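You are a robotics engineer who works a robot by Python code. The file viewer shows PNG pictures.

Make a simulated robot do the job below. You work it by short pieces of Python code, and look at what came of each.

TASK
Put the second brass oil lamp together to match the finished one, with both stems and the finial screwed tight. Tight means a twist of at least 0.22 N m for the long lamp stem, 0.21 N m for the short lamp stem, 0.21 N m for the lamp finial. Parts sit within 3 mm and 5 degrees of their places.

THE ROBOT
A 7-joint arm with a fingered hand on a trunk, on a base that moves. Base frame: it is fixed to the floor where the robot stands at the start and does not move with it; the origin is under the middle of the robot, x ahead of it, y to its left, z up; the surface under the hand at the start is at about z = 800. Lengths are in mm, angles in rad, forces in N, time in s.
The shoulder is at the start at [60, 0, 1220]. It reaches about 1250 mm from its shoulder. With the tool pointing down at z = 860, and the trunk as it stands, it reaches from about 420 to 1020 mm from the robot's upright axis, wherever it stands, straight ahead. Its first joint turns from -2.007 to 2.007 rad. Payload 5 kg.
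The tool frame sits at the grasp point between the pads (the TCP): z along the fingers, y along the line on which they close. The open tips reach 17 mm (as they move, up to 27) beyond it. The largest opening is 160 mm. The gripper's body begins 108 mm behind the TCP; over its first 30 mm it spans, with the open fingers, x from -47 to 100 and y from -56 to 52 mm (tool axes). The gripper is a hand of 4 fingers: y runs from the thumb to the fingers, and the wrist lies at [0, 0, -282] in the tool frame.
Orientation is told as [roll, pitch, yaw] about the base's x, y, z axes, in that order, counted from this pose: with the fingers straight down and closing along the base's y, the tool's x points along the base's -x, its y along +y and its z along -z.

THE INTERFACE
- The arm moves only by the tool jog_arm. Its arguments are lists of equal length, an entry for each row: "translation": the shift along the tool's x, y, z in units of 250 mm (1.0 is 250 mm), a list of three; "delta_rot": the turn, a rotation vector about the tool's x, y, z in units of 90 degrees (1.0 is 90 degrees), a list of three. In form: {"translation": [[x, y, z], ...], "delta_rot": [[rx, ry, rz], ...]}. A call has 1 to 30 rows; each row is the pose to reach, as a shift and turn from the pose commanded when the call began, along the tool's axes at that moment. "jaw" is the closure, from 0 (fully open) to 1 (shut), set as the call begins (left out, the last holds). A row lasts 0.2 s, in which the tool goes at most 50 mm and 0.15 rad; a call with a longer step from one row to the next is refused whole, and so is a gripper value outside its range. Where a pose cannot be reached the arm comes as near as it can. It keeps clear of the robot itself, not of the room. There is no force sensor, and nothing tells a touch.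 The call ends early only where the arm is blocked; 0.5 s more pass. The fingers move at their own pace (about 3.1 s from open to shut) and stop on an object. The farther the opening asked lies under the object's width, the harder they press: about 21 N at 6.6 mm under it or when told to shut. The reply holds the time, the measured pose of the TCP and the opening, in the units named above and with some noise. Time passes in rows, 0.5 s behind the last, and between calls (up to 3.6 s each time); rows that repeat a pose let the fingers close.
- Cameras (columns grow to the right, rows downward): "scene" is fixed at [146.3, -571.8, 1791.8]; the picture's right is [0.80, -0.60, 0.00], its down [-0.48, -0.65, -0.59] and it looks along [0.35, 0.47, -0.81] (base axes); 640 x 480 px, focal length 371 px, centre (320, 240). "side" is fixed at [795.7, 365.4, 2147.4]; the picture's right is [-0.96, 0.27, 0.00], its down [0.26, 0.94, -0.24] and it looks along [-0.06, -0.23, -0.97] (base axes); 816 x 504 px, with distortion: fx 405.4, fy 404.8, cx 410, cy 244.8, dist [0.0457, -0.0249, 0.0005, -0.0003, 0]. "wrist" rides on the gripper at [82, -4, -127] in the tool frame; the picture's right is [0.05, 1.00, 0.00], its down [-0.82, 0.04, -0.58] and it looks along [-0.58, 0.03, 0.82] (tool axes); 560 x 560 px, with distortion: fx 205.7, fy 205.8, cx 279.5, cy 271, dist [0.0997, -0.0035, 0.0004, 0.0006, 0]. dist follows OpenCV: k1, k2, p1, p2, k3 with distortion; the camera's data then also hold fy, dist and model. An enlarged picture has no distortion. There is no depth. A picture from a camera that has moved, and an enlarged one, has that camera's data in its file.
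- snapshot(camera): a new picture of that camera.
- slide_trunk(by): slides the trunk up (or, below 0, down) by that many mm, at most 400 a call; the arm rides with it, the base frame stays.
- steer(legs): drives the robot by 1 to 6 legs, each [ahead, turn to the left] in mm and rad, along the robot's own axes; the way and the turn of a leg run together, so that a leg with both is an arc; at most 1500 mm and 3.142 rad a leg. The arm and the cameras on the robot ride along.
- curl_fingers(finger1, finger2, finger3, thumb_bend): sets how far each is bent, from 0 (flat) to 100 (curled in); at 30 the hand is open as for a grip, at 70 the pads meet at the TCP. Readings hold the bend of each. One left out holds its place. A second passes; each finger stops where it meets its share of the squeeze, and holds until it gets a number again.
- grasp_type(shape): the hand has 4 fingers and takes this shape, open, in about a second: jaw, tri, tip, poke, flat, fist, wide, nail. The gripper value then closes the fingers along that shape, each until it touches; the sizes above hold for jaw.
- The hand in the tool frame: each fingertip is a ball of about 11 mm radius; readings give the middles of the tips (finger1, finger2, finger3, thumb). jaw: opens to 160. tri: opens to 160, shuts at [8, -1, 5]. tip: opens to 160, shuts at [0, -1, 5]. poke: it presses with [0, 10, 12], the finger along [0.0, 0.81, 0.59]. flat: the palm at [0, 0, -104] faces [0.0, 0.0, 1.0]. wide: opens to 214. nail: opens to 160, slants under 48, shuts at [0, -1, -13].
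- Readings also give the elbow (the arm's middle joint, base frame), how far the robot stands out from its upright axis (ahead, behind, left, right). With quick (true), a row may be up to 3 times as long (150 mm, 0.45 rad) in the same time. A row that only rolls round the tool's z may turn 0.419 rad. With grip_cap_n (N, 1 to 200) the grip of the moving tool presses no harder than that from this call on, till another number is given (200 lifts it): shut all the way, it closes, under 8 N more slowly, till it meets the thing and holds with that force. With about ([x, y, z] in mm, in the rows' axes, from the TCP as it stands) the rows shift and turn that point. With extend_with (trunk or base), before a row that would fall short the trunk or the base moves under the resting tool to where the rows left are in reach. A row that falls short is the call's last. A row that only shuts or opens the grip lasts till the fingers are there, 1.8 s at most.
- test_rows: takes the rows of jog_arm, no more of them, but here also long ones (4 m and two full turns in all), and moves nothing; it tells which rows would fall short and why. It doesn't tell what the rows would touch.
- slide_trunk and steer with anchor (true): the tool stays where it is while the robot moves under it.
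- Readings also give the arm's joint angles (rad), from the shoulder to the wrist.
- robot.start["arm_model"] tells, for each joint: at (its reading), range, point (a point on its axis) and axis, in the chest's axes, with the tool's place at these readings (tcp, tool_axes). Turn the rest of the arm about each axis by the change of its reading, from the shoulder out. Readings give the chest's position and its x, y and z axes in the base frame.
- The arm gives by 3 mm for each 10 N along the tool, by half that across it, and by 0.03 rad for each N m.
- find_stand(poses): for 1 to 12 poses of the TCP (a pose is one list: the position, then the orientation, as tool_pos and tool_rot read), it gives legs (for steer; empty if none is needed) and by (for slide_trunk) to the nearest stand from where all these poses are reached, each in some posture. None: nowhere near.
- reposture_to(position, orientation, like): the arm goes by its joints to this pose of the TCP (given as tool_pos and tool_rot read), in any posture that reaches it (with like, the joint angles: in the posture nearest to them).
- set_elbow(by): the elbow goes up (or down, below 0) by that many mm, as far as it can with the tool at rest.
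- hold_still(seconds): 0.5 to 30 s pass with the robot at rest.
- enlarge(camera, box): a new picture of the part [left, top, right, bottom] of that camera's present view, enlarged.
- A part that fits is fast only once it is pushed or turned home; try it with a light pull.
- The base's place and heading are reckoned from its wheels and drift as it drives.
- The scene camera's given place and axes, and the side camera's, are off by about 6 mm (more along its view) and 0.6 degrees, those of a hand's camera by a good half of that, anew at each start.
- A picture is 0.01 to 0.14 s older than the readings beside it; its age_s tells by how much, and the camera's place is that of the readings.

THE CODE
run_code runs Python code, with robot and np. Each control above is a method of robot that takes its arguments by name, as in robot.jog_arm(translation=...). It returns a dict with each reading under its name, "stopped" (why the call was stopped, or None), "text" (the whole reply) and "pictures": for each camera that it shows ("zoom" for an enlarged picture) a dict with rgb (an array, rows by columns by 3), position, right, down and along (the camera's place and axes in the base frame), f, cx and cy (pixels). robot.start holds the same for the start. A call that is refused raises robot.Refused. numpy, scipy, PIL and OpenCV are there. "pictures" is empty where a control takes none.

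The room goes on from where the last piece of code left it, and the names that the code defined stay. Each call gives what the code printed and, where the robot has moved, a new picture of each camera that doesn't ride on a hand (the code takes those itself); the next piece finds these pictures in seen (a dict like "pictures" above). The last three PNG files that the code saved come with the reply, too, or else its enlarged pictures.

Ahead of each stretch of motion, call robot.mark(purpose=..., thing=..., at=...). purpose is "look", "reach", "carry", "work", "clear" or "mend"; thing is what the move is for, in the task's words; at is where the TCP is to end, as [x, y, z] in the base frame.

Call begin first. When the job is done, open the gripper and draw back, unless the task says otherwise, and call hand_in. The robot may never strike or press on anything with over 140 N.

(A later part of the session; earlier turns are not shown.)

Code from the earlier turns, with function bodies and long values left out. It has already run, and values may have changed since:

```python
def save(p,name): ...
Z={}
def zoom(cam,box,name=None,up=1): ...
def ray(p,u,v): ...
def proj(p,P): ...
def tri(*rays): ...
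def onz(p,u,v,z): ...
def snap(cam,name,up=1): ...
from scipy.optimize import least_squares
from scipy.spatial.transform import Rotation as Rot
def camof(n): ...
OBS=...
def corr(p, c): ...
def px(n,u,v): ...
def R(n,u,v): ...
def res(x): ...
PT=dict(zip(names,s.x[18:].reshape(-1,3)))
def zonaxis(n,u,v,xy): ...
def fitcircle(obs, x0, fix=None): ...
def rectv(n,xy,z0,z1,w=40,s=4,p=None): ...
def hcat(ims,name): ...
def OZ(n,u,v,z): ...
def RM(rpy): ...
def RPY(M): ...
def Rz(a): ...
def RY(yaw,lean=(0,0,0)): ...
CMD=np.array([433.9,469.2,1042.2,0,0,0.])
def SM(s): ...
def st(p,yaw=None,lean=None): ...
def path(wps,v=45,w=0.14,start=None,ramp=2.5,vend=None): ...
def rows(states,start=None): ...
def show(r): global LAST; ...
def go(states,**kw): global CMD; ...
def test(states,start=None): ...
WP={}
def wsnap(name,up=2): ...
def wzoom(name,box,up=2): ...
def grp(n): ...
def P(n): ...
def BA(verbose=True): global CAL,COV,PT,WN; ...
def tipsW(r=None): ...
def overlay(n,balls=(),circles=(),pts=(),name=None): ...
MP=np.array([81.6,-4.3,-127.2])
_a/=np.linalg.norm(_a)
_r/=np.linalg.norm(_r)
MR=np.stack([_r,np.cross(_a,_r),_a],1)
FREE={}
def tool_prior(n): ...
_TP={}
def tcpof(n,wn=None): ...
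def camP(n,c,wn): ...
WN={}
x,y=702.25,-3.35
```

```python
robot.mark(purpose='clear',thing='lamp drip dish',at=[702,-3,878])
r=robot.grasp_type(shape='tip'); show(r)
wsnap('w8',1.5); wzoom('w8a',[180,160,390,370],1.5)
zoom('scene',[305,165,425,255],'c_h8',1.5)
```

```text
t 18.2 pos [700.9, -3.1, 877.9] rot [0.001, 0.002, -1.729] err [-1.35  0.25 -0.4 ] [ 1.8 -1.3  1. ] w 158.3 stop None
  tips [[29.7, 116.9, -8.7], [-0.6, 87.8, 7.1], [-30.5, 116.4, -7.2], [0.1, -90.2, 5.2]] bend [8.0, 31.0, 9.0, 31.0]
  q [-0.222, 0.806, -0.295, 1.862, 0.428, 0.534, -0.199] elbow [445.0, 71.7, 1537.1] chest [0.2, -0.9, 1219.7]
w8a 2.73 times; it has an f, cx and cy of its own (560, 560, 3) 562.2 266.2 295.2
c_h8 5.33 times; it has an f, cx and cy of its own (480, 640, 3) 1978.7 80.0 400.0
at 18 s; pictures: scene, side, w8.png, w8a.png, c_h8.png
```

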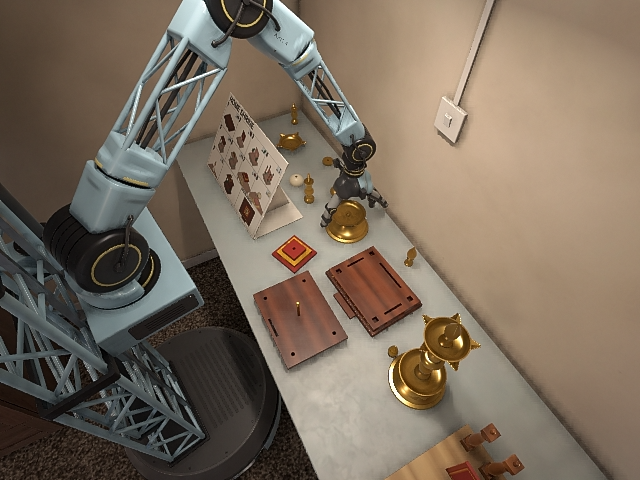

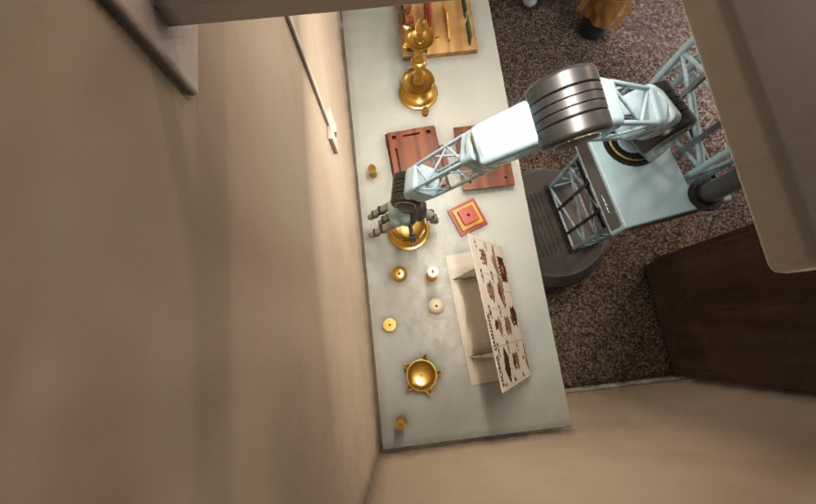

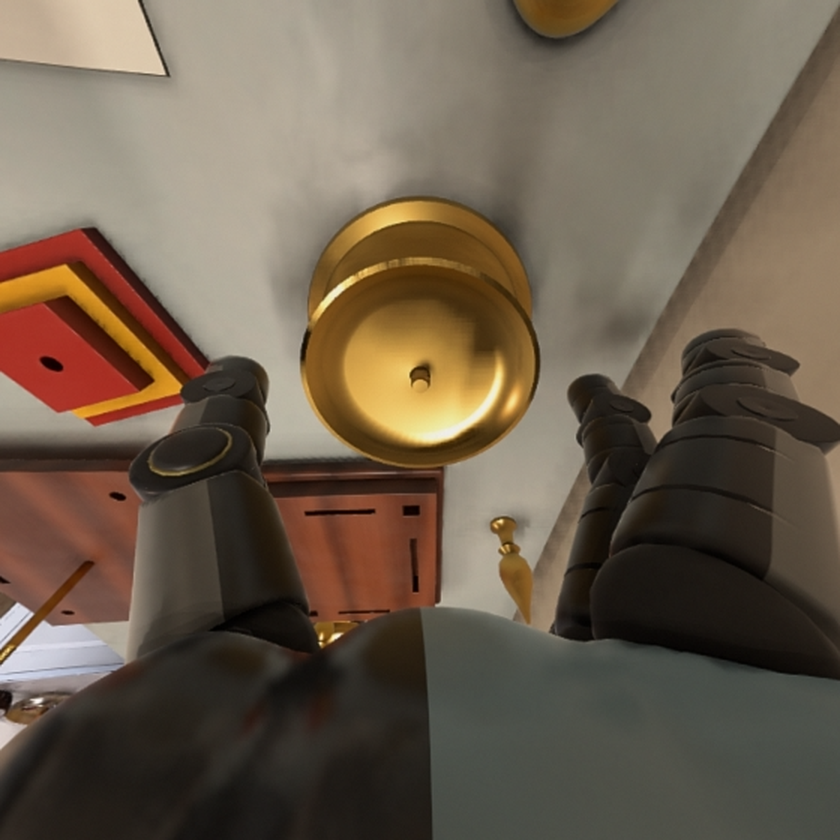

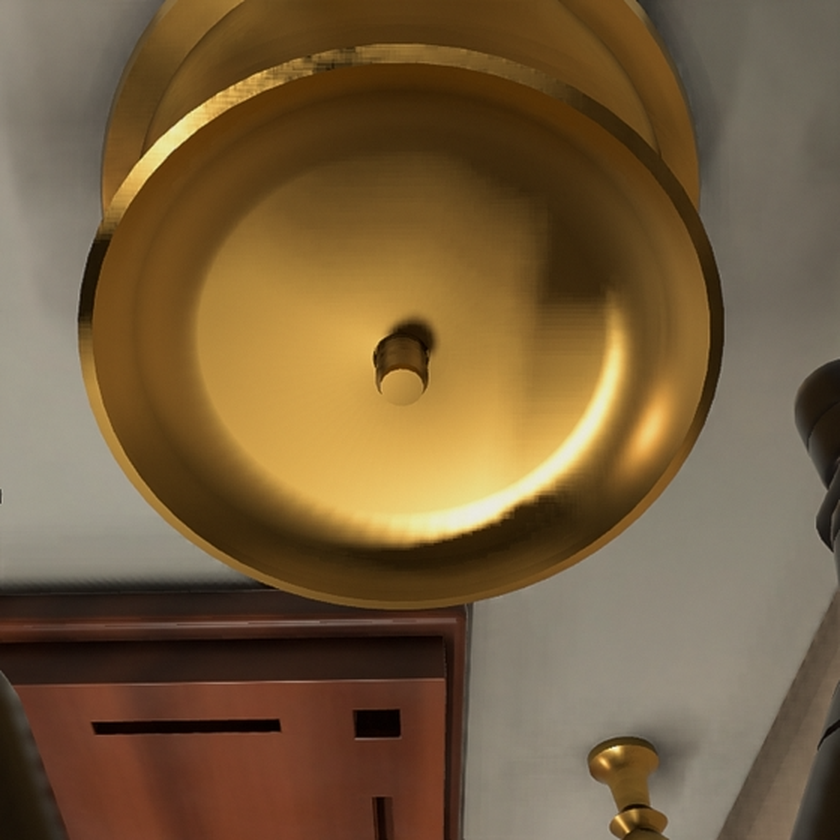

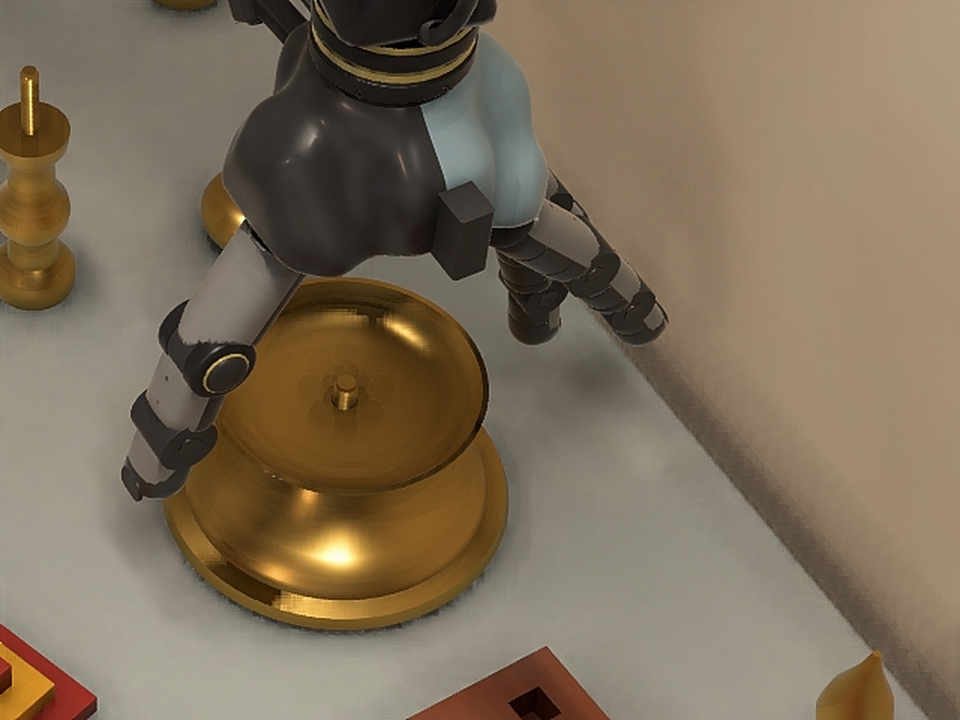

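```python
OBS['stud0'].append(('w8a',402,387)); OBS['cardbase'].append(('w8',168,75)); OBS['pyh'].append(('w8',51,363))
BA(False); print(PT['stud0'],PT['studA'])
print('dish rim on foot',fitcircle([('w8a',78,320),('w8a',724,325),('w8a',402,43),('w8a',400,610),('c_h8',489,388),('c_h8',350,492),('c_h8',345,278)],[700,0,873,58]))
A=PT['studA'][:2]
robot.mark(purpose='reach',thing='long lamp stem',at=[A[0],A[1],852])
S=path([st([700,12,915]),st([682,110,925]),st([A[0]+1,A[1]-3,890]),st([A[0]+0.3,A[1]-0.3,852.5])],v=28)
print(len(S)); r=go(S,jaw=0.58)
wsnap('w9',1.5); wzoom('w9a',[200,190,360,400],2)
zoom('scene',[260,140,367,220],'c_h9',1.5)
```

```text
{'scene': array([ 3.33, -3.  , -0.58,  0.23,  0.33, -0.31]), 'side': array([ 0.71,  0.05,  2.1 , -0.05, -0.05, -0.12]), 'wrist': array([-1.3 , -1.7 , -1.56, -0.09, -0.04,  0.06])} sd wrist [1.02 1.71 2.33 0.13 0.11 0.09] cost 14.1 n 76
[700.34  -1.01 873.27] [668.74 175.03 928.67]
dish rim on foot (array([700.2 ,  -0.99, 873.61,  57.71]), np.float64(0.7334655811885185))
12
t 21.0 pos [666.0, 173.8, 850.0] rot [-0.001, 0.0, -1.729] err [-3.04 -0.93 -2.5 ] [0.2 1.  1. ] w 67.0 stop None
  tips [[29.6, 124.1, -15.6], [0.0, 44.1, 5.6], [-29.8, 123.3, -15.1], [-0.2, -47.3, 4.1]] bend [2.0, 53.0, 2.0, 53.0]
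  q [-0.499, 0.84, -0.281, 1.88, 0.461, 0.485, 0.052] elbow [418.1, 182.0, 1523.1] chest [0.3, -0.7, 1219.3]
w9a 2.74 times; it has an f, cx and cy of its own (560, 560, 3) 564.2 278.7 218.9
c_h9 5.98 times; it has an f, cx and cy of its own (480, 640, 3) 2219.1 358.9 598.9
at 21 s; pictures: scene, side, w9.png, w9a.png, c_h9.png
```

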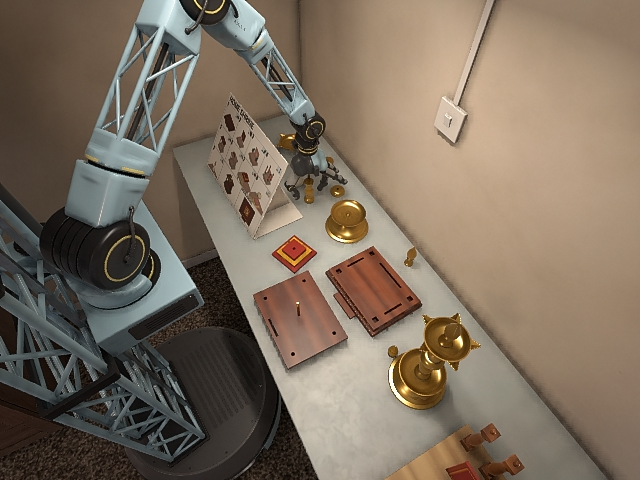

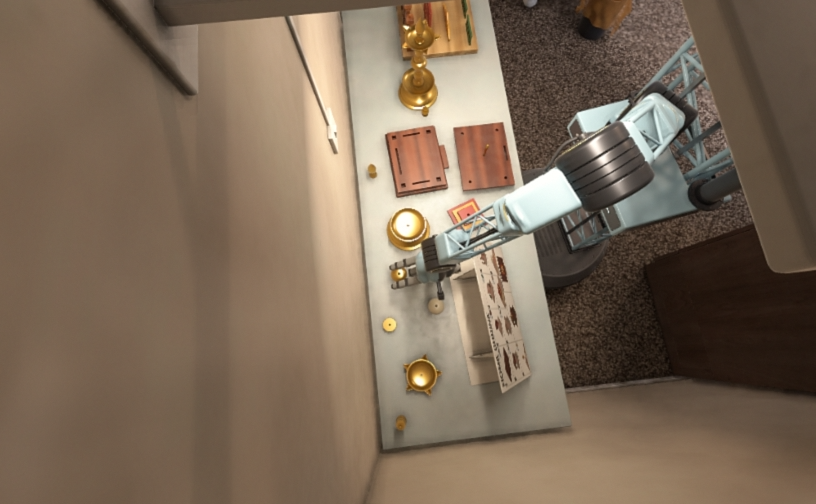

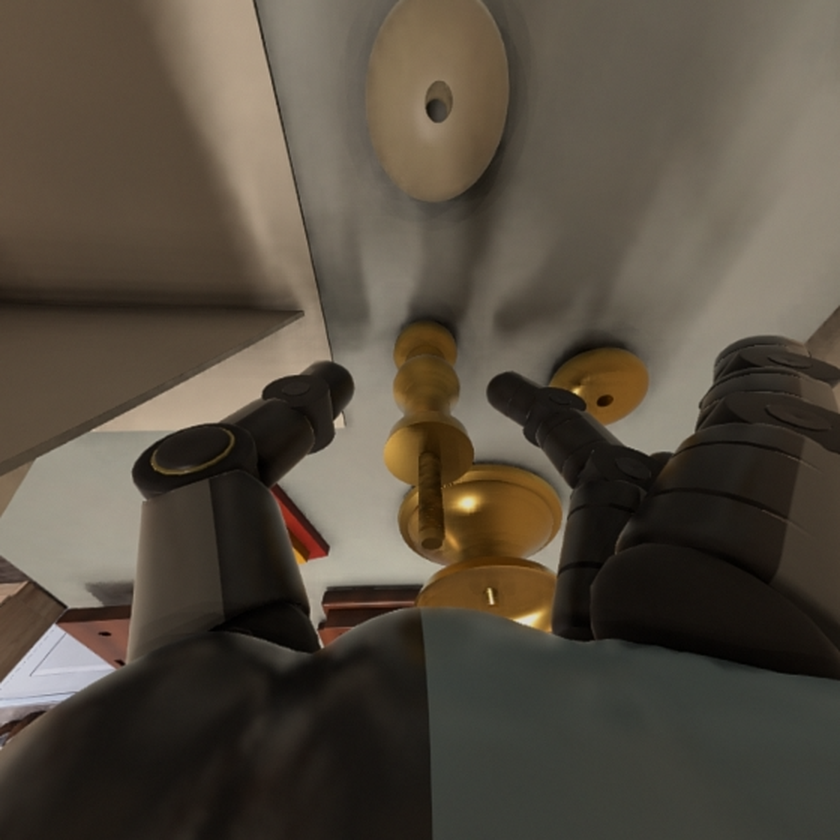

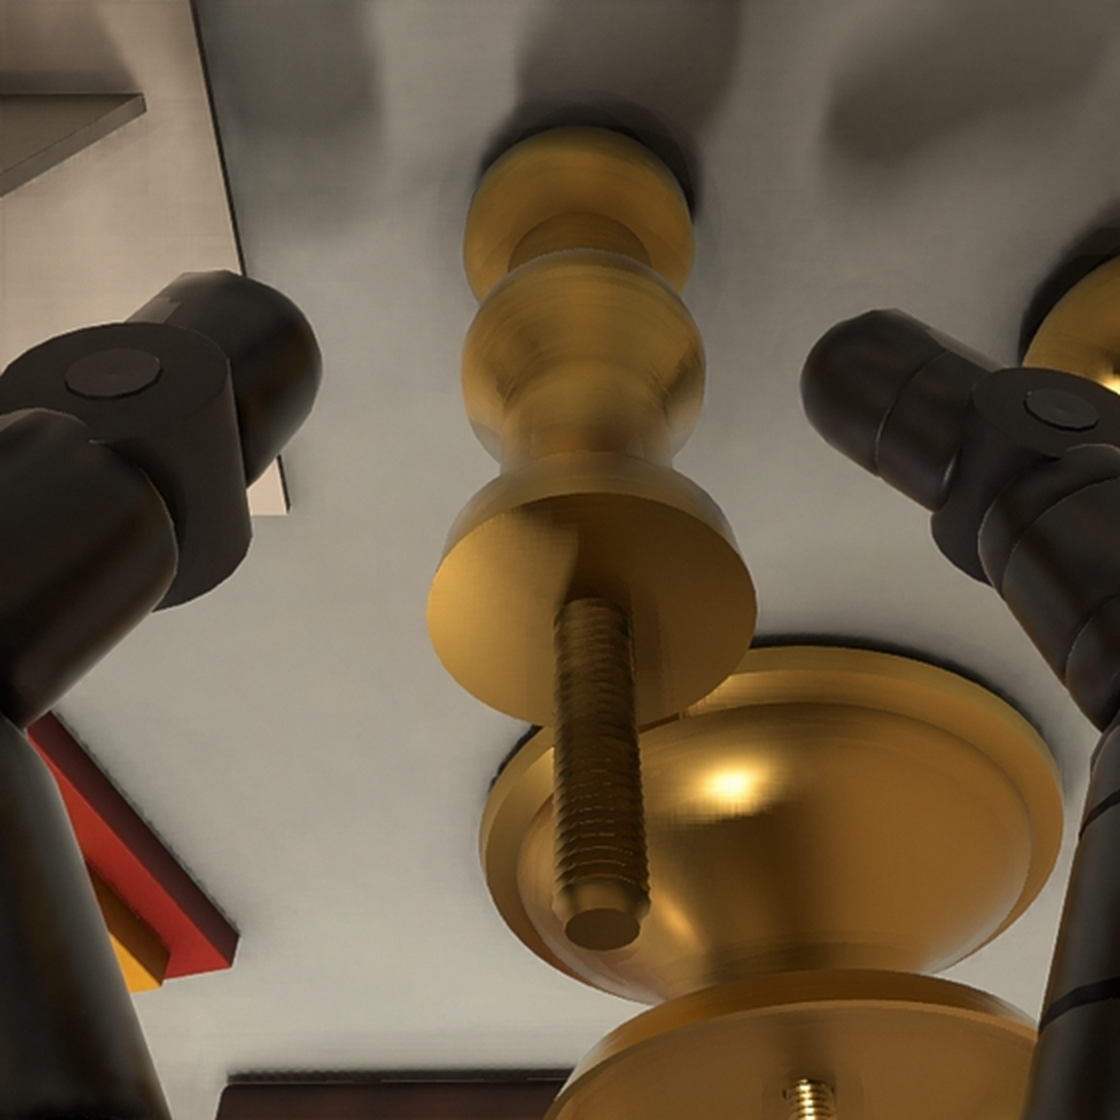

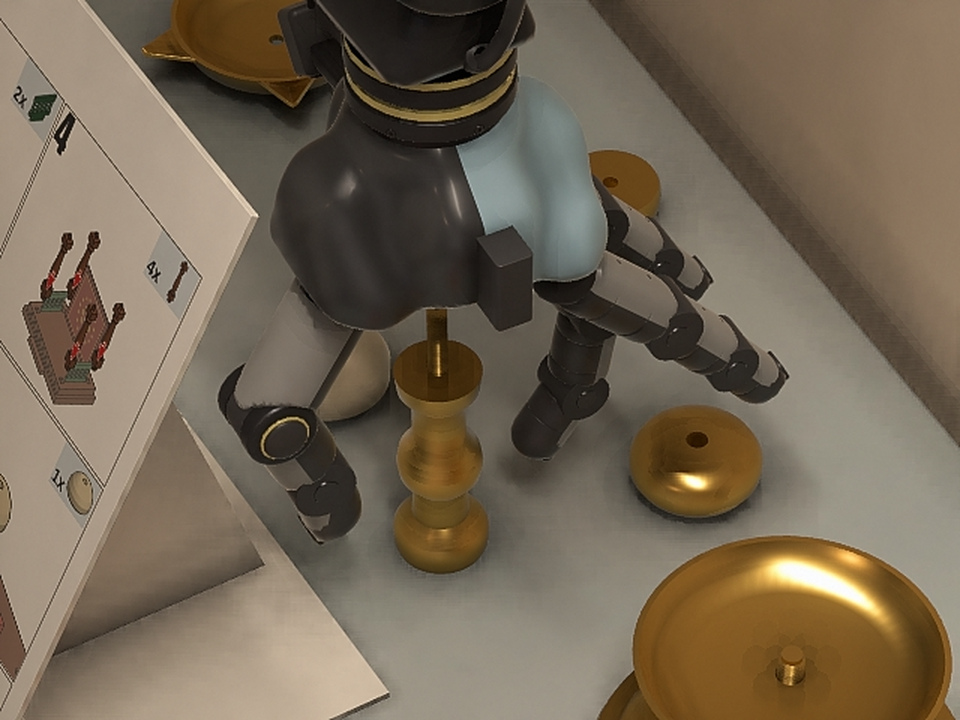

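```python
FREE['w9']=0.1
OBS['studA'].append(('w9a',602,929)); OBS['cardbase'].append(('w9a',288,514)); OBS['ball'].append(('w9',604,401)); OBS['white'].append(('w9',439,102)); OBS['py2'].append(('w9a',233,965))
BA(False); print(WN['w9'],PT['stud0'],PT['studA'],PT['ball'])
t,M=tcpof('w9'); print('tcp',t,t-CMD[:3],'stud in tool',M.T@(PT['studA']-t))
c,e=fitcircle([('w9a',427,610),('w9a',757,610),('w9a',590,492),('w9a',500,706),('w9a',720,686),('s_a',473,643),('s_a',571,643),('s_a',522,595),('s_a',522,691),('c_mid',230,299),('c_mid',325,299),('c_mid',277,333)],[667,175,895,17]); print(c,e,M.T@(c[:3]-t))
rectv('w9a',PT['studA'][:2],780,940,35,6).save('ra.png')
```

```text
{'scene': array([ 2.5 , -3.28, -0.44,  0.23,  0.37, -0.31]), 'side': array([ 1.13,  1.22,  2.53,  0.  , -0.07, -0.09]), 'wrist': array([-1.33, -1.83, -2.12, -0.19, -0.05,  0.07])} sd wrist [0.96 1.68 2.3  0.11 0.1  0.08] cost 17.1 n 86
[-0.1   0.16  0.35 -0.43  0.65 -0.26] [700.35  -1.   873.55] [668.75 175.12 928.49] [771.08 140.47 823.58]
tcp [666.49 173.74 850.41] [-2.55 -0.99 -2.09] stud in tool [  1.67   1.9  -78.08]
[668.89 174.97 894.39  16.87] 0.46194164582563246 [  1.57   2.11 -43.99]
at 21 s; pictures: ra.png
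```

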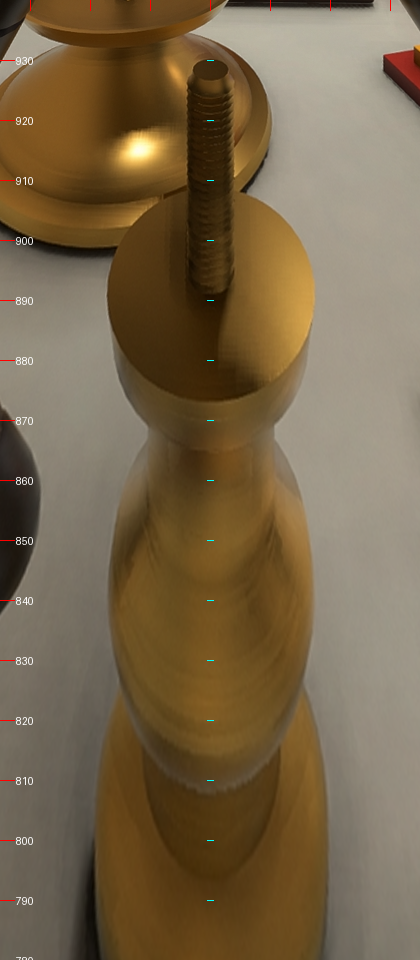

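```python
robot.mark(purpose='reach',thing='long lamp stem',at=[669.7,175,852])
r=go([st([669.7,174.9,852.3])]*2,jaw=0.72,grip_cap_n=200)
wzoom('w10a',[200,190,360,400],1.5)
```

```text
t 22.5 pos [667.7, 175.2, 850.5] rot [-0.001, 0.002, -1.729] err [-2.   0.3 -1.8] [2.1 0.7 1. ] w 44.1 stop None
  tips [[29.4, 124.7, -13.7], [0.8, 32.8, 6.0], [-29.9, 125.4, -15.5], [-0.2, -34.7, 4.3]] bend [2.0, 59.0, 1.0, 59.0]
  q [-0.499, 0.84, -0.283, 1.876, 0.461, 0.489, 0.054] elbow [419.6, 179.7, 1523.6] chest [0.2, -0.8, 1219.3]
w10a 2.74 times; it has an f, cx and cy of its own (560, 560, 3) 564.2 278.7 218.9
at 23 s; pictures: scene, side, w10a.png
```

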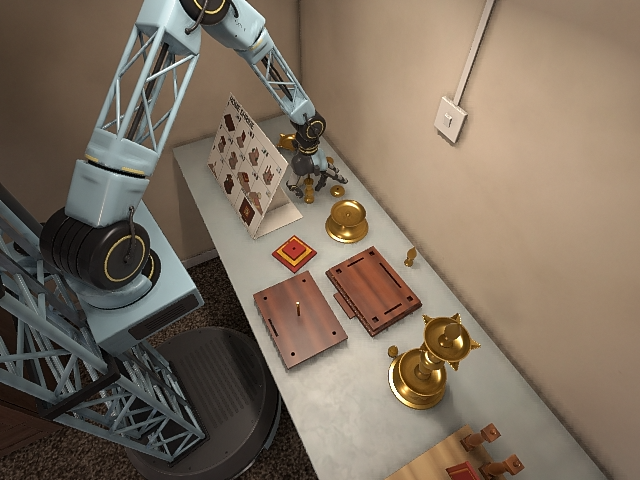

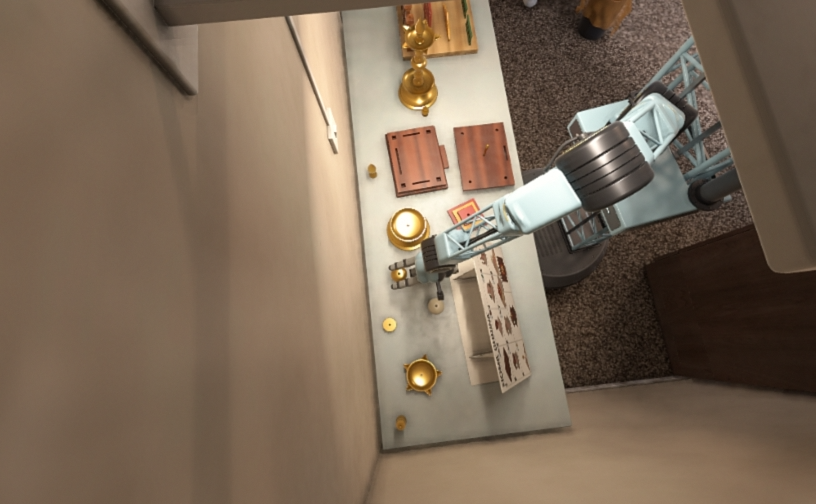

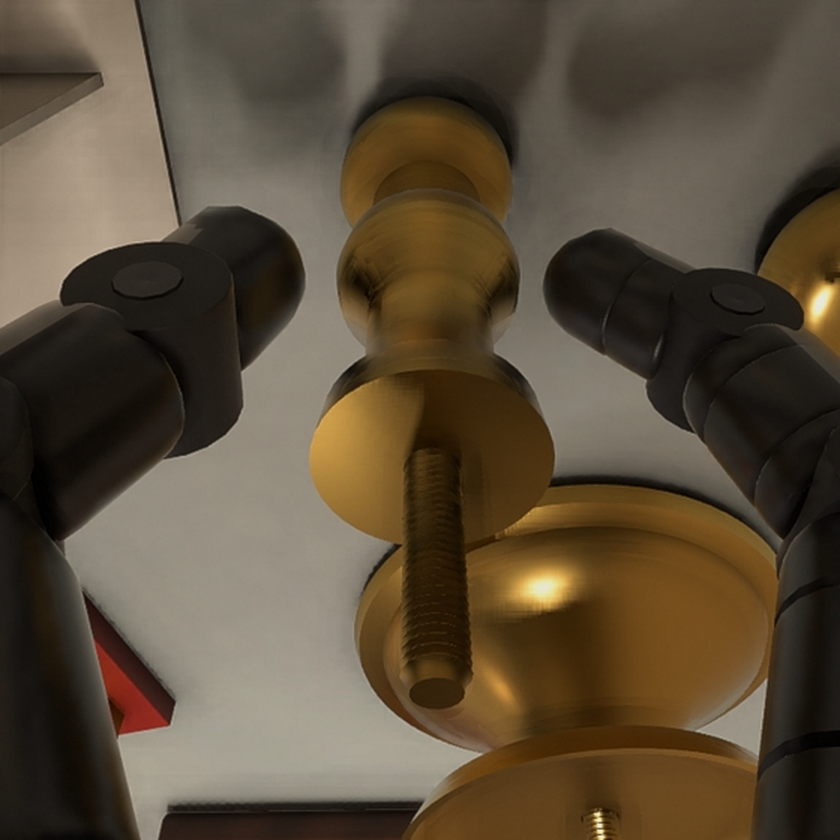

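```python
r=go([st([670.3,174.9,852.3])]*4,jaw=0.9)
wzoom('w11a',[200,190,360,400],1.5)
zoom('scene',[260,140,367,220],'c_h11',1.5)
```

```text
t 25.0 pos [668.2, 175.5, 850.0] rot [-0.001, 0.002, -1.729] err [-2.1  0.6 -2.3] [2.1 0.7 1. ] w 28.1 stop None
  tips [[29.5, 95.1, 4.1], [0.2, 23.7, 5.4], [-30.1, 105.9, -0.6], [-0.2, -25.3, 4.1]] bend [27.0, 63.0, 17.0, 63.0]
  q [-0.499, 0.841, -0.283, 1.876, 0.461, 0.489, 0.054] elbow [419.2, 182.4, 1521.8] chest [0.5, -0.7, 1219.3]
w11a 2.74 times; it has an f, cx and cy of its own (560, 560, 3) 564.2 278.7 218.9
c_h11 5.98 times; it has an f, cx and cy of its own (480, 640, 3) 2219.1 358.9 598.9
at 25 s; pictures: scene, side, w11a.png, c_h11.png
```

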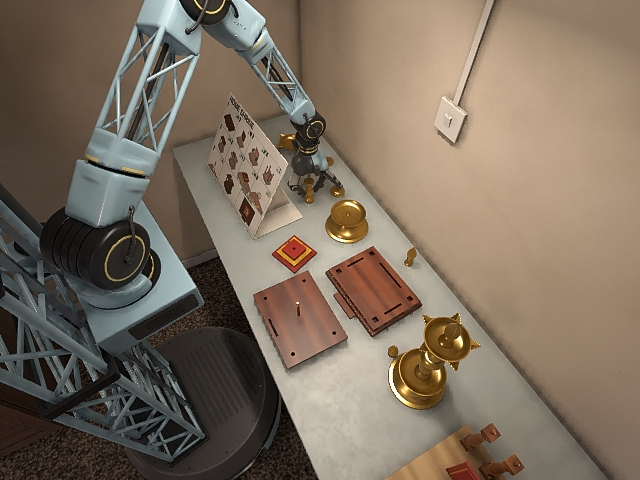

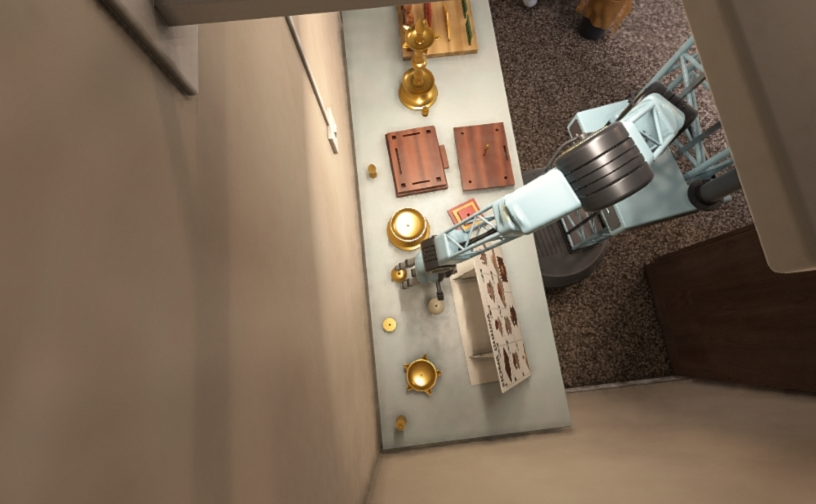

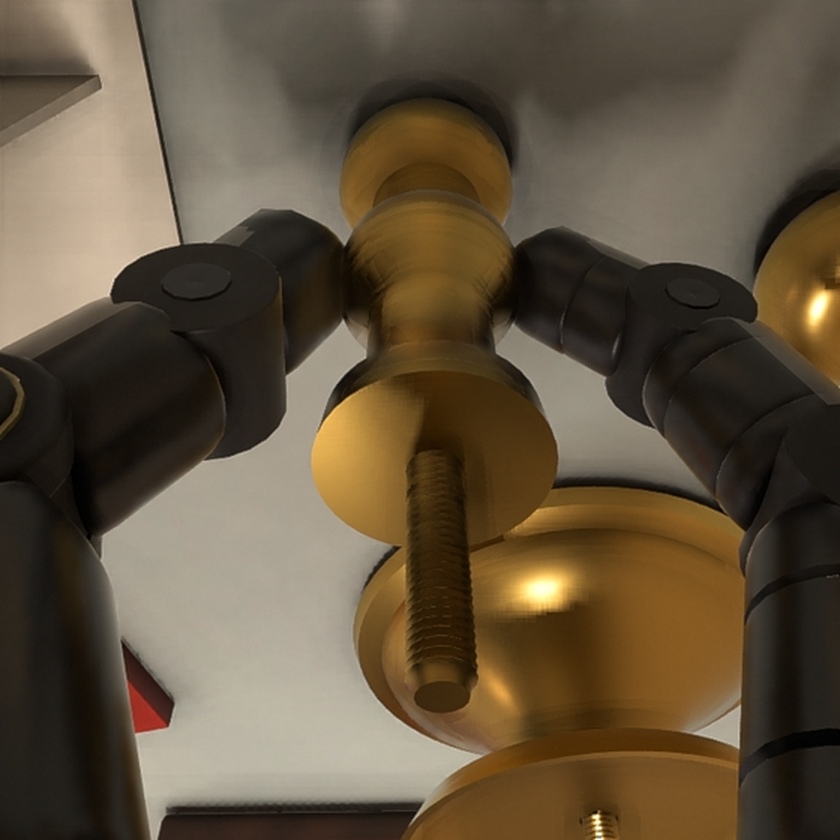

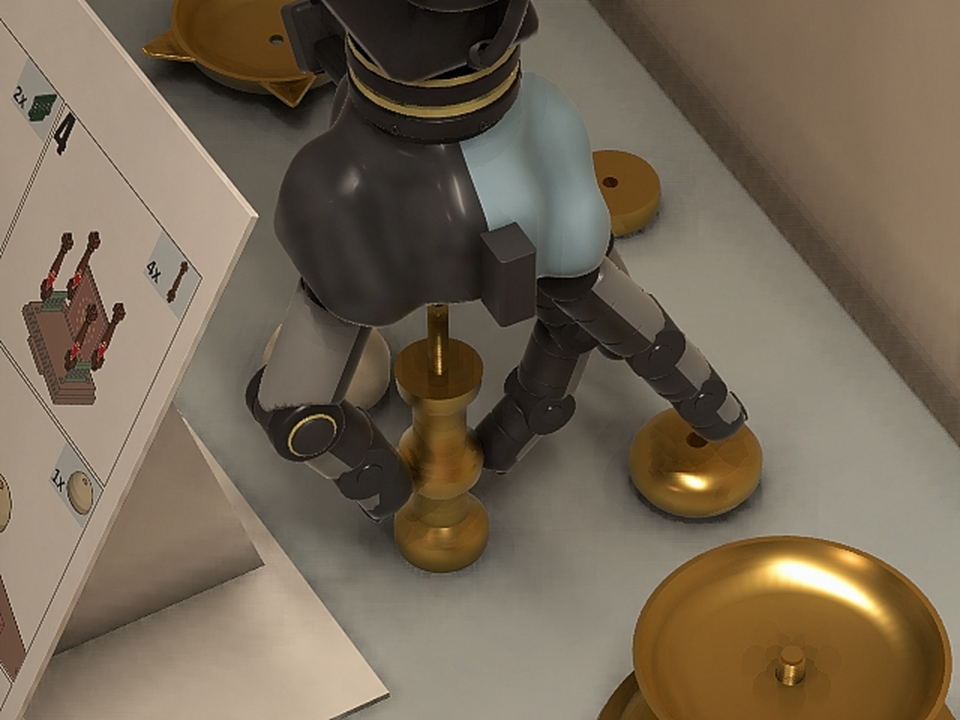

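```python
robot.mark(purpose='carry',thing='long lamp stem',at=[671,172,872])
r=go(path([st([670.5,174,872])],v=10))
wsnap('w12',1.5); wzoom('w12a',[200,190,360,400],1.5)
zoom('scene',[260,140,367,220],'c_h12',1.5)
```

```text
t 26.9 pos [669.4, 173.2, 871.8] rot [-0.001, 0.002, -1.729] err [-1.1 -0.8 -0.2] [2.1 0.7 1. ] w 28.0 stop None
  tips [[29.5, 95.1, 4.1], [0.2, 23.7, 5.4], [-30.1, 105.9, -0.6], [-0.2, -25.3, 4.1]] bend [27.0, 63.0, 17.0, 63.0]
  q [-0.508, 0.806, -0.298, 1.883, 0.445, 0.517, 0.065] elbow [404.6, 178.1, 1535.7] chest [0.5, -0.7, 1219.3]
w12a 2.74 times; it has an f, cx and cy of its own (560, 560, 3) 564.2 278.7 218.9
c_h12 5.98 times; it has an f, cx and cy of its own (480, 640, 3) 2219.1 358.9 598.9
at 27 s; pictures: scene, side, w12.png, w12a.png, c_h12.png
```

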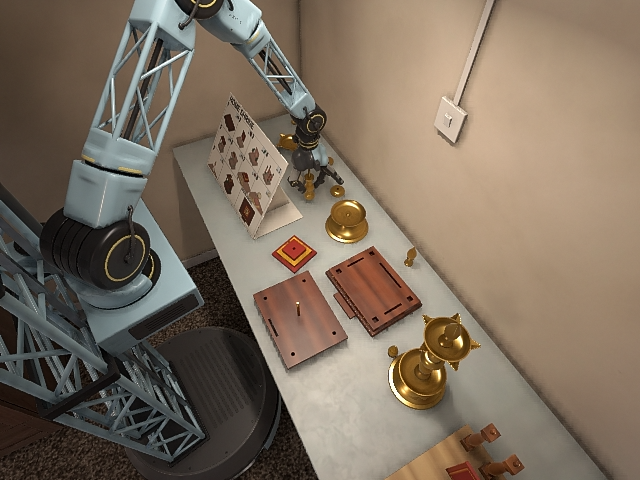

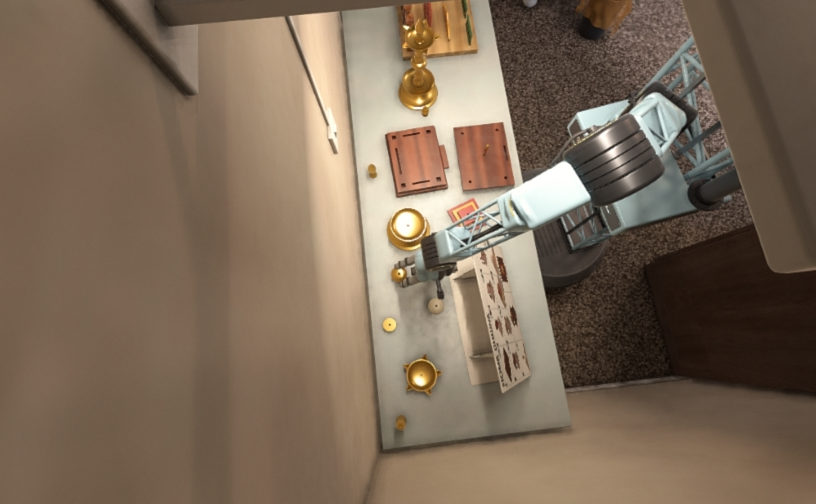

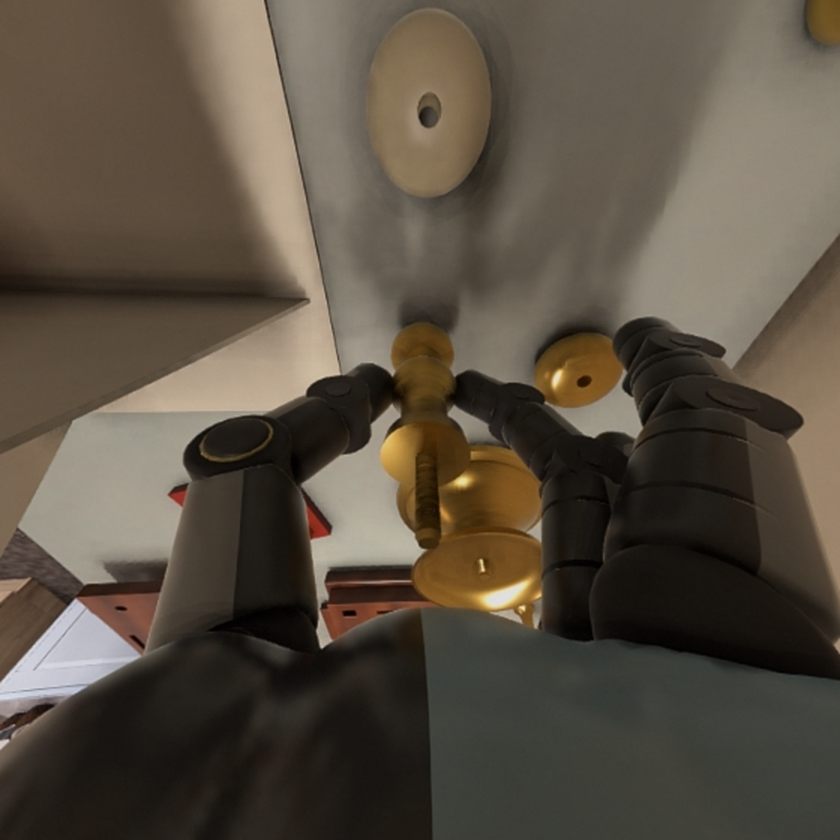

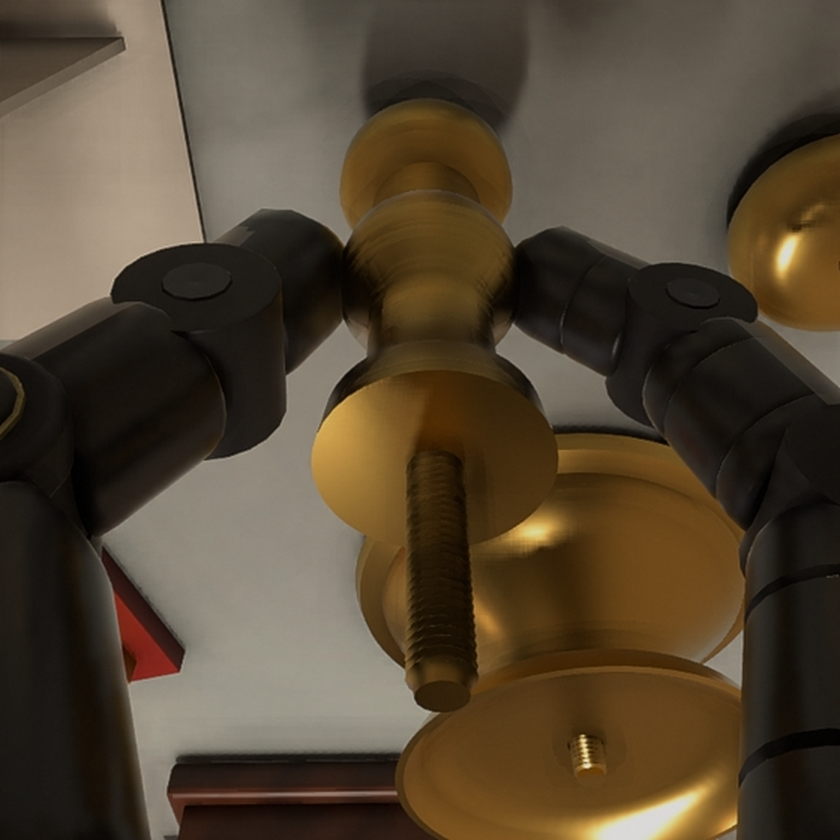

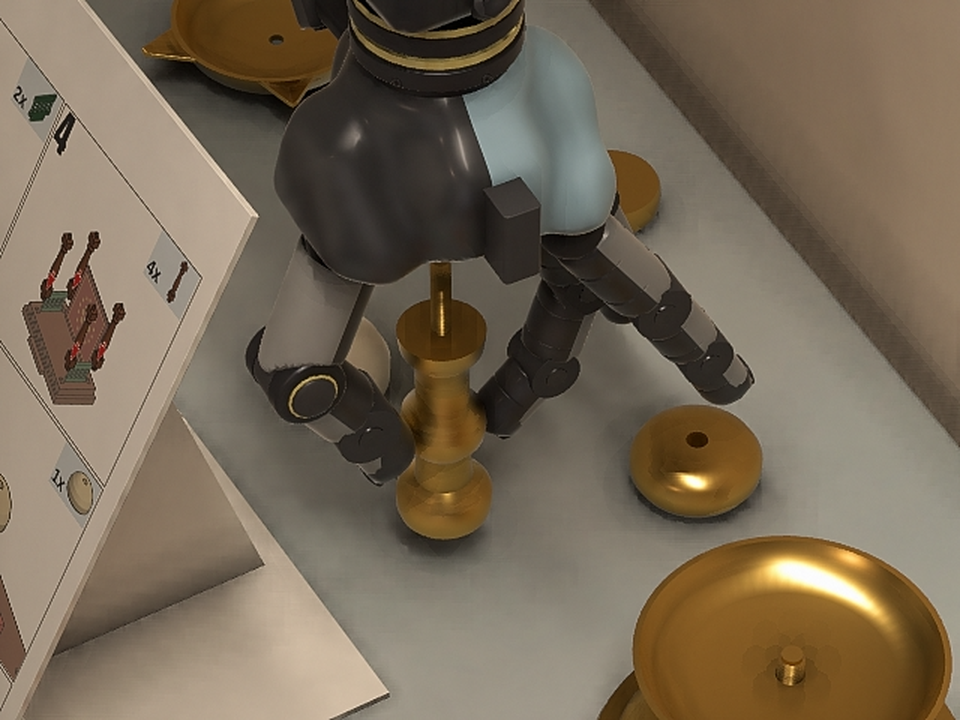

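```python
FREE['w12']=0.2
for g in ['w9','w10','w11']: FREE[g]=0.1
robot.mark(purpose='carry',thing='long lamp stem',at=[700.3,-1,934])
S=path([st([685,145,925],-1.45),st([698,60,950],-0.4),st([700.3,2,945],0.75),st([700.3,-1,935],1.0)],v=25,w=0.145)
print(len(S)); r=go(S)
wsnap('w13',1.5); wzoom('w13a',[180,160,390,400],2)
zoom('scene',[305,160,412,240],'c_h13',1.5)
```

```text
22
t 31.8 pos [700.0, -1.7, 933.6] rot [0.004, -0.004, 1.002] err [-0.3 -0.7 -1.4] [5.5 1.2 2. ] w 27.7 stop None
  tips [[29.5, 95.1, 4.1], [0.2, 23.7, 5.4], [-30.1, 105.9, -0.6], [-0.2, -25.3, 4.1]] bend [27.0, 63.0, 17.0, 63.0]
  q [0.26, 0.716, 0.332, 1.873, -0.374, 0.614, -2.267] elbow [407.4, -76.3, 1570.7] chest [0.4, -1.1, 1219.9]
w13a 2.41 times; it has an f, cx and cy of its own (560, 560, 3) 495.8 267.7 260.2
c_h13 5.98 times; it has an f, cx and cy of its own (480, 640, 3) 2219.1 89.7 479.3
at 32 s; pictures: scene, side, w13.png, w13a.png, c_h13.png
```

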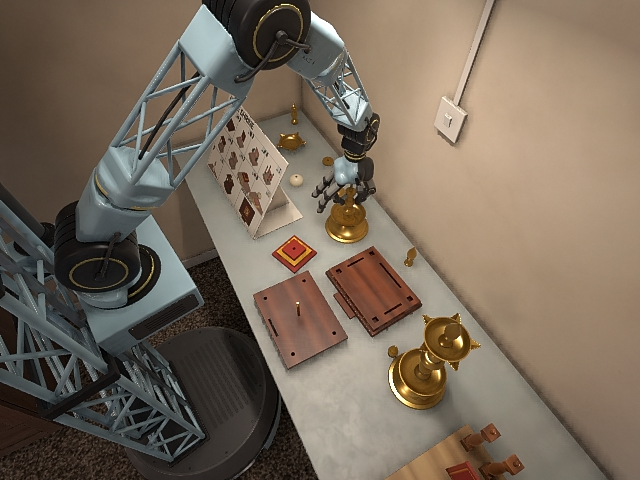

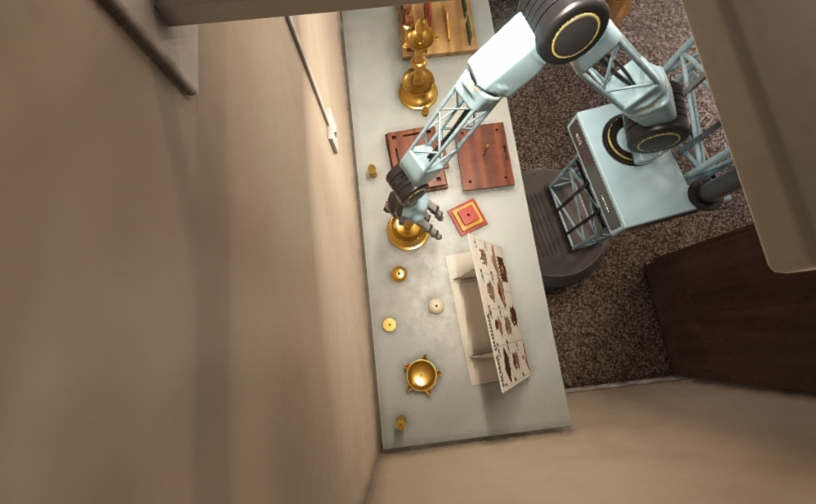

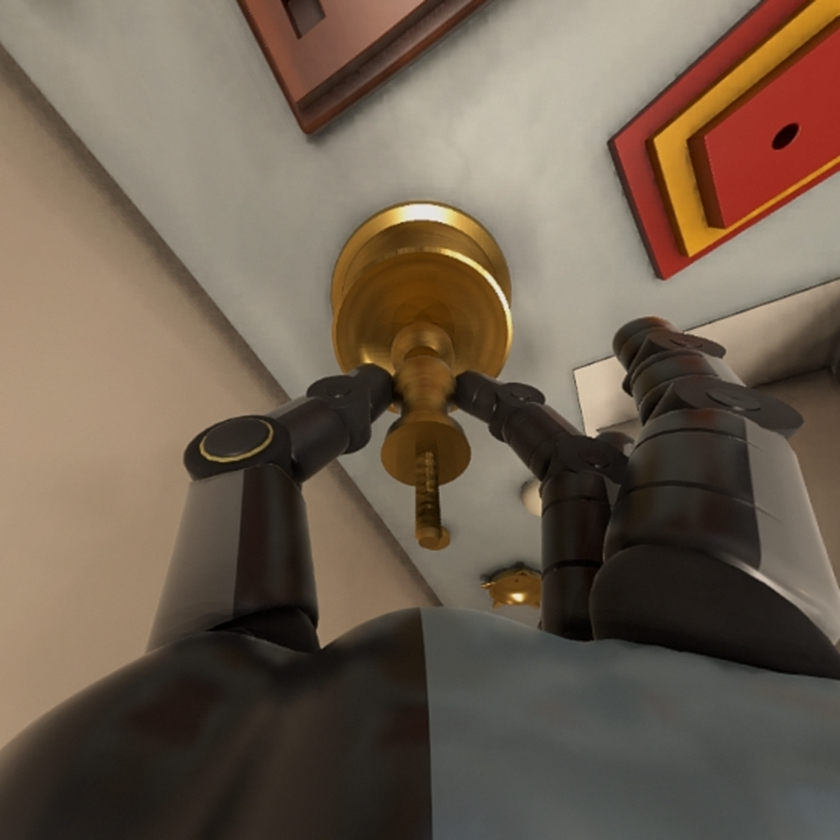

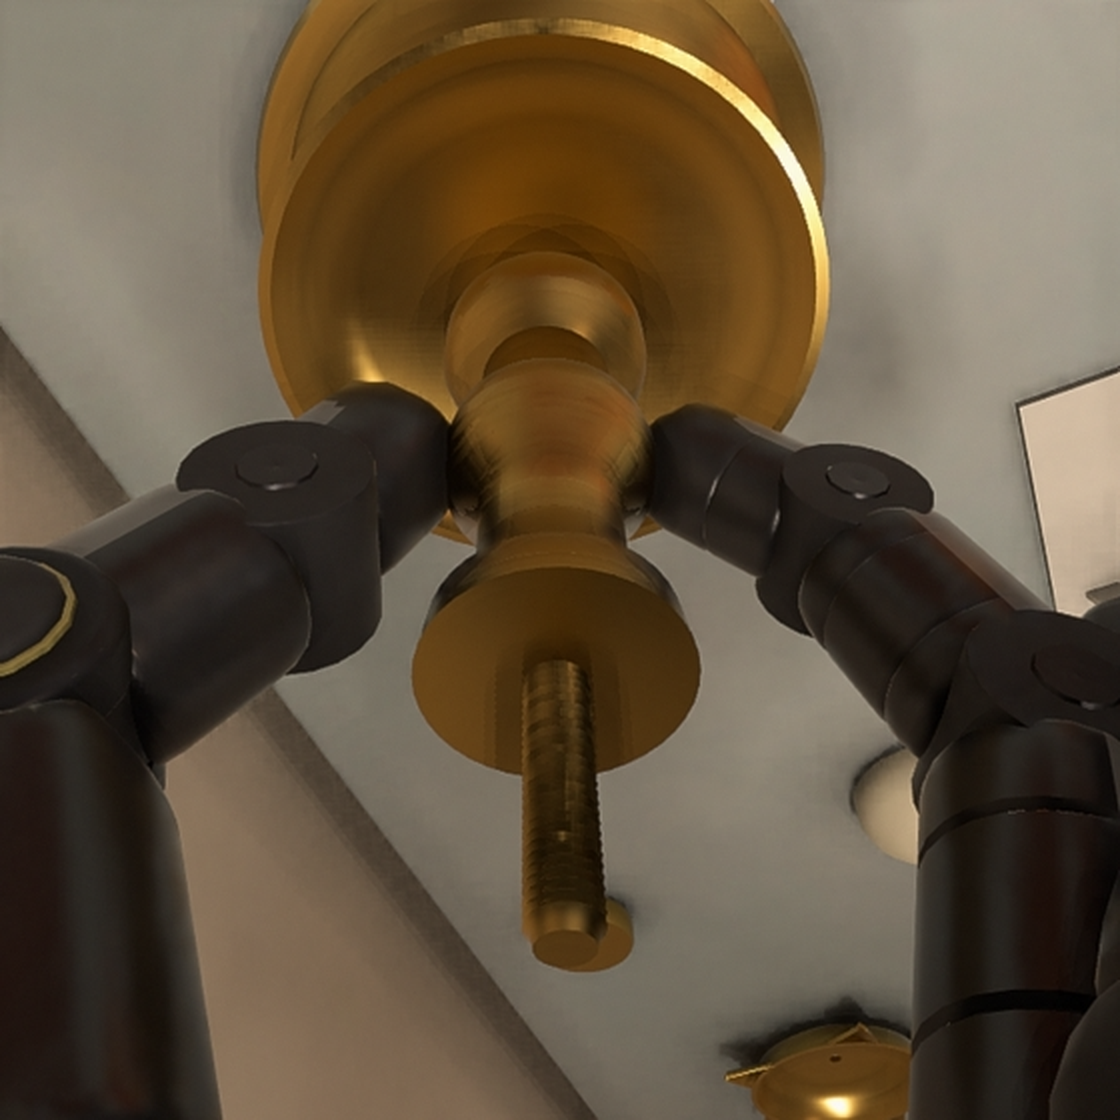

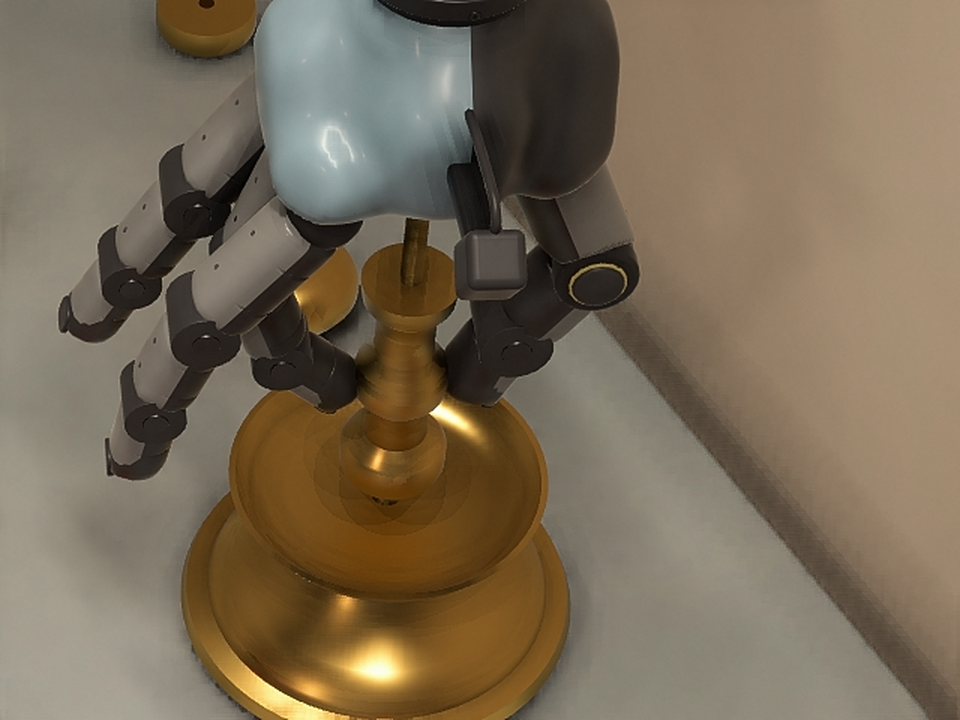

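```python
FREE['w13']=0.2
OBS['pyh'].append(('w13',785,136)); OBS['py2'].append(('w13',610,142)); OBS['py1'].append(('w13',666,279))
OBS['cardbase'].append(('w13a',1017,403)); OBS['star'].append(('w13a',835,1057))
BA(False); print(WN['w13'],PT['stud0'],PT['studA'])
for k in ['pyh','py2','py1','cardbase','star']: print(k,np.round([np.linalg.norm(np.cross(PT[k]-R(*o)[0],R(*o)[1])) for o in OBS[k]],2))
t,M=tcpof('w13'); print('tcp',t,t-CMD[:3])
DR,e=fitcircle([('w8a',78,320),('w8a',724,325),('w8a',402,43),('w8a',400,610),('c_h8',489,388),('c_h8',350,492),('c_h8',345,278)],[700,0,873,58]); print('dish rim',DR,e)
print('dish rim w13',fitcircle([('w13a',258,290),('w13a',830,280),('w13a',545,17),('w13a',292,416),('w13a',783,430),('c_h13',229,468),('c_h13',549,480),('c_h13',390,601)],[700,0,873,58]))
def fitfix(obs,z,r,x0):
    rays=[R(*o) for o in obs]
    s=least_squares(lambda c:[np.linalg.norm((o+d*(z-o[2])/d[2])[:2]-c)-r for o,d in rays],x0); return s.x,np.abs(s.fun).max()
print('dish rim w13 only',fitfix([('w13a',258,290),('w13a',830,280),('w13a',545,17),('w13a',292,416),('w13a',783,430)],DR[2],DR[3],DR[:2]))
A=PT['studA'][:2]
b0,e=fitcircle([('w9a',463,250),('w9a',694,245),('w9a',580,126)],[0,0,806,19],fix=A); print('A base eff, wrist',b0,e)
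b1,e=fitcircle([('c_mid',230,473),('c_mid',331,473),('c_mid',281,515)],[0,0,806,19],fix=A); print('A base eff, scene',b1,e)
fl,e=fitcircle([('w13a',412,668),('w13a',701,668),('w13a',556,566),('w13a',490,767),('w13a',630,761),('c_h13',361,281),('c_h13',408,317),('c_h13',406,243)],[700,0,977,17]); print('flange',fl,e,'tool',M.T@(fl[:3]-t))
dz=fl[2]-894.4
o,d=R('w13a',565,947); top=o+d*(PT['studA'][2]+dz-o[2])/d[2]; print('top',top,M.T@(top-t))
print('base wrist',fitfix([('w13a',445,360),('w13a',647,355),('w13a',547,251)],b0[2]+dz,b0[3],[700,0]))
print('base scene',fitfix([('c_h13',340,452),('c_h13',446,452),('c_h13',391,501)],b1[2]+dz,b1[3],[700,0]))
```

```text
{'scene': array([ 2.62, -4.11, -0.08,  0.21,  0.37, -0.32]), 'side': array([ 0.73,  1.47,  2.23, -0.02, -0.07, -0.1 ]), 'wrist': array([-0.9 , -2.26, -2.4 , -0.17, -0.04,  0.06])} sd wrist [0.56 1.55 2.19 0.09 0.09 0.07] cost 24.7 n 96
[-0.06 -0.04  0.06 -0.09  0.01 -0.48] [700.84  -0.44 873.53] [669.23 175.65 928.43]
pyh [0.03 0.06 0.29 0.17]
py2 [0.66 0.27 0.29 1.13]
py1 [0.19 0.48 1.48]
cardbase [0.1  0.45 0.74 0.38 0.51]
star [0.08 0.06 0.19]
tcp [699.74  -1.87 934.5 ] [-0.56 -0.87 -0.5 ]
dish rim [700.68  -0.49 873.87  57.75] 0.8308639533696791
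dish rim w13 (array([699.84,  -0.68, 874.09,  57.92]), np.float64(0.7320525969183507))
dish rim w13 only (array([699.71,  -0.24]), np.float64(0.3388043402931302))
A base eff, wrist [669.23 175.65 804.56  19.54] 0.09106467593259993
A base eff, scene [669.23 175.65 801.54  19.08] 0.0861315307542867
flange [697.14  -4.34 979.95  16.77] 0.7698109851596548 tool [  3.32   0.97 -45.46]
top [ 695.83   -6.11 1013.99] [  5.39   1.21 -79.5 ]
base wrist (array([697.92,  -2.84]), np.float64(0.1994206451316174))
base scene (array([698.43,  -4.6 ]), np.float64(0.37477461569735837))
at 32 s; pictures: none, as the robot has not moved
```

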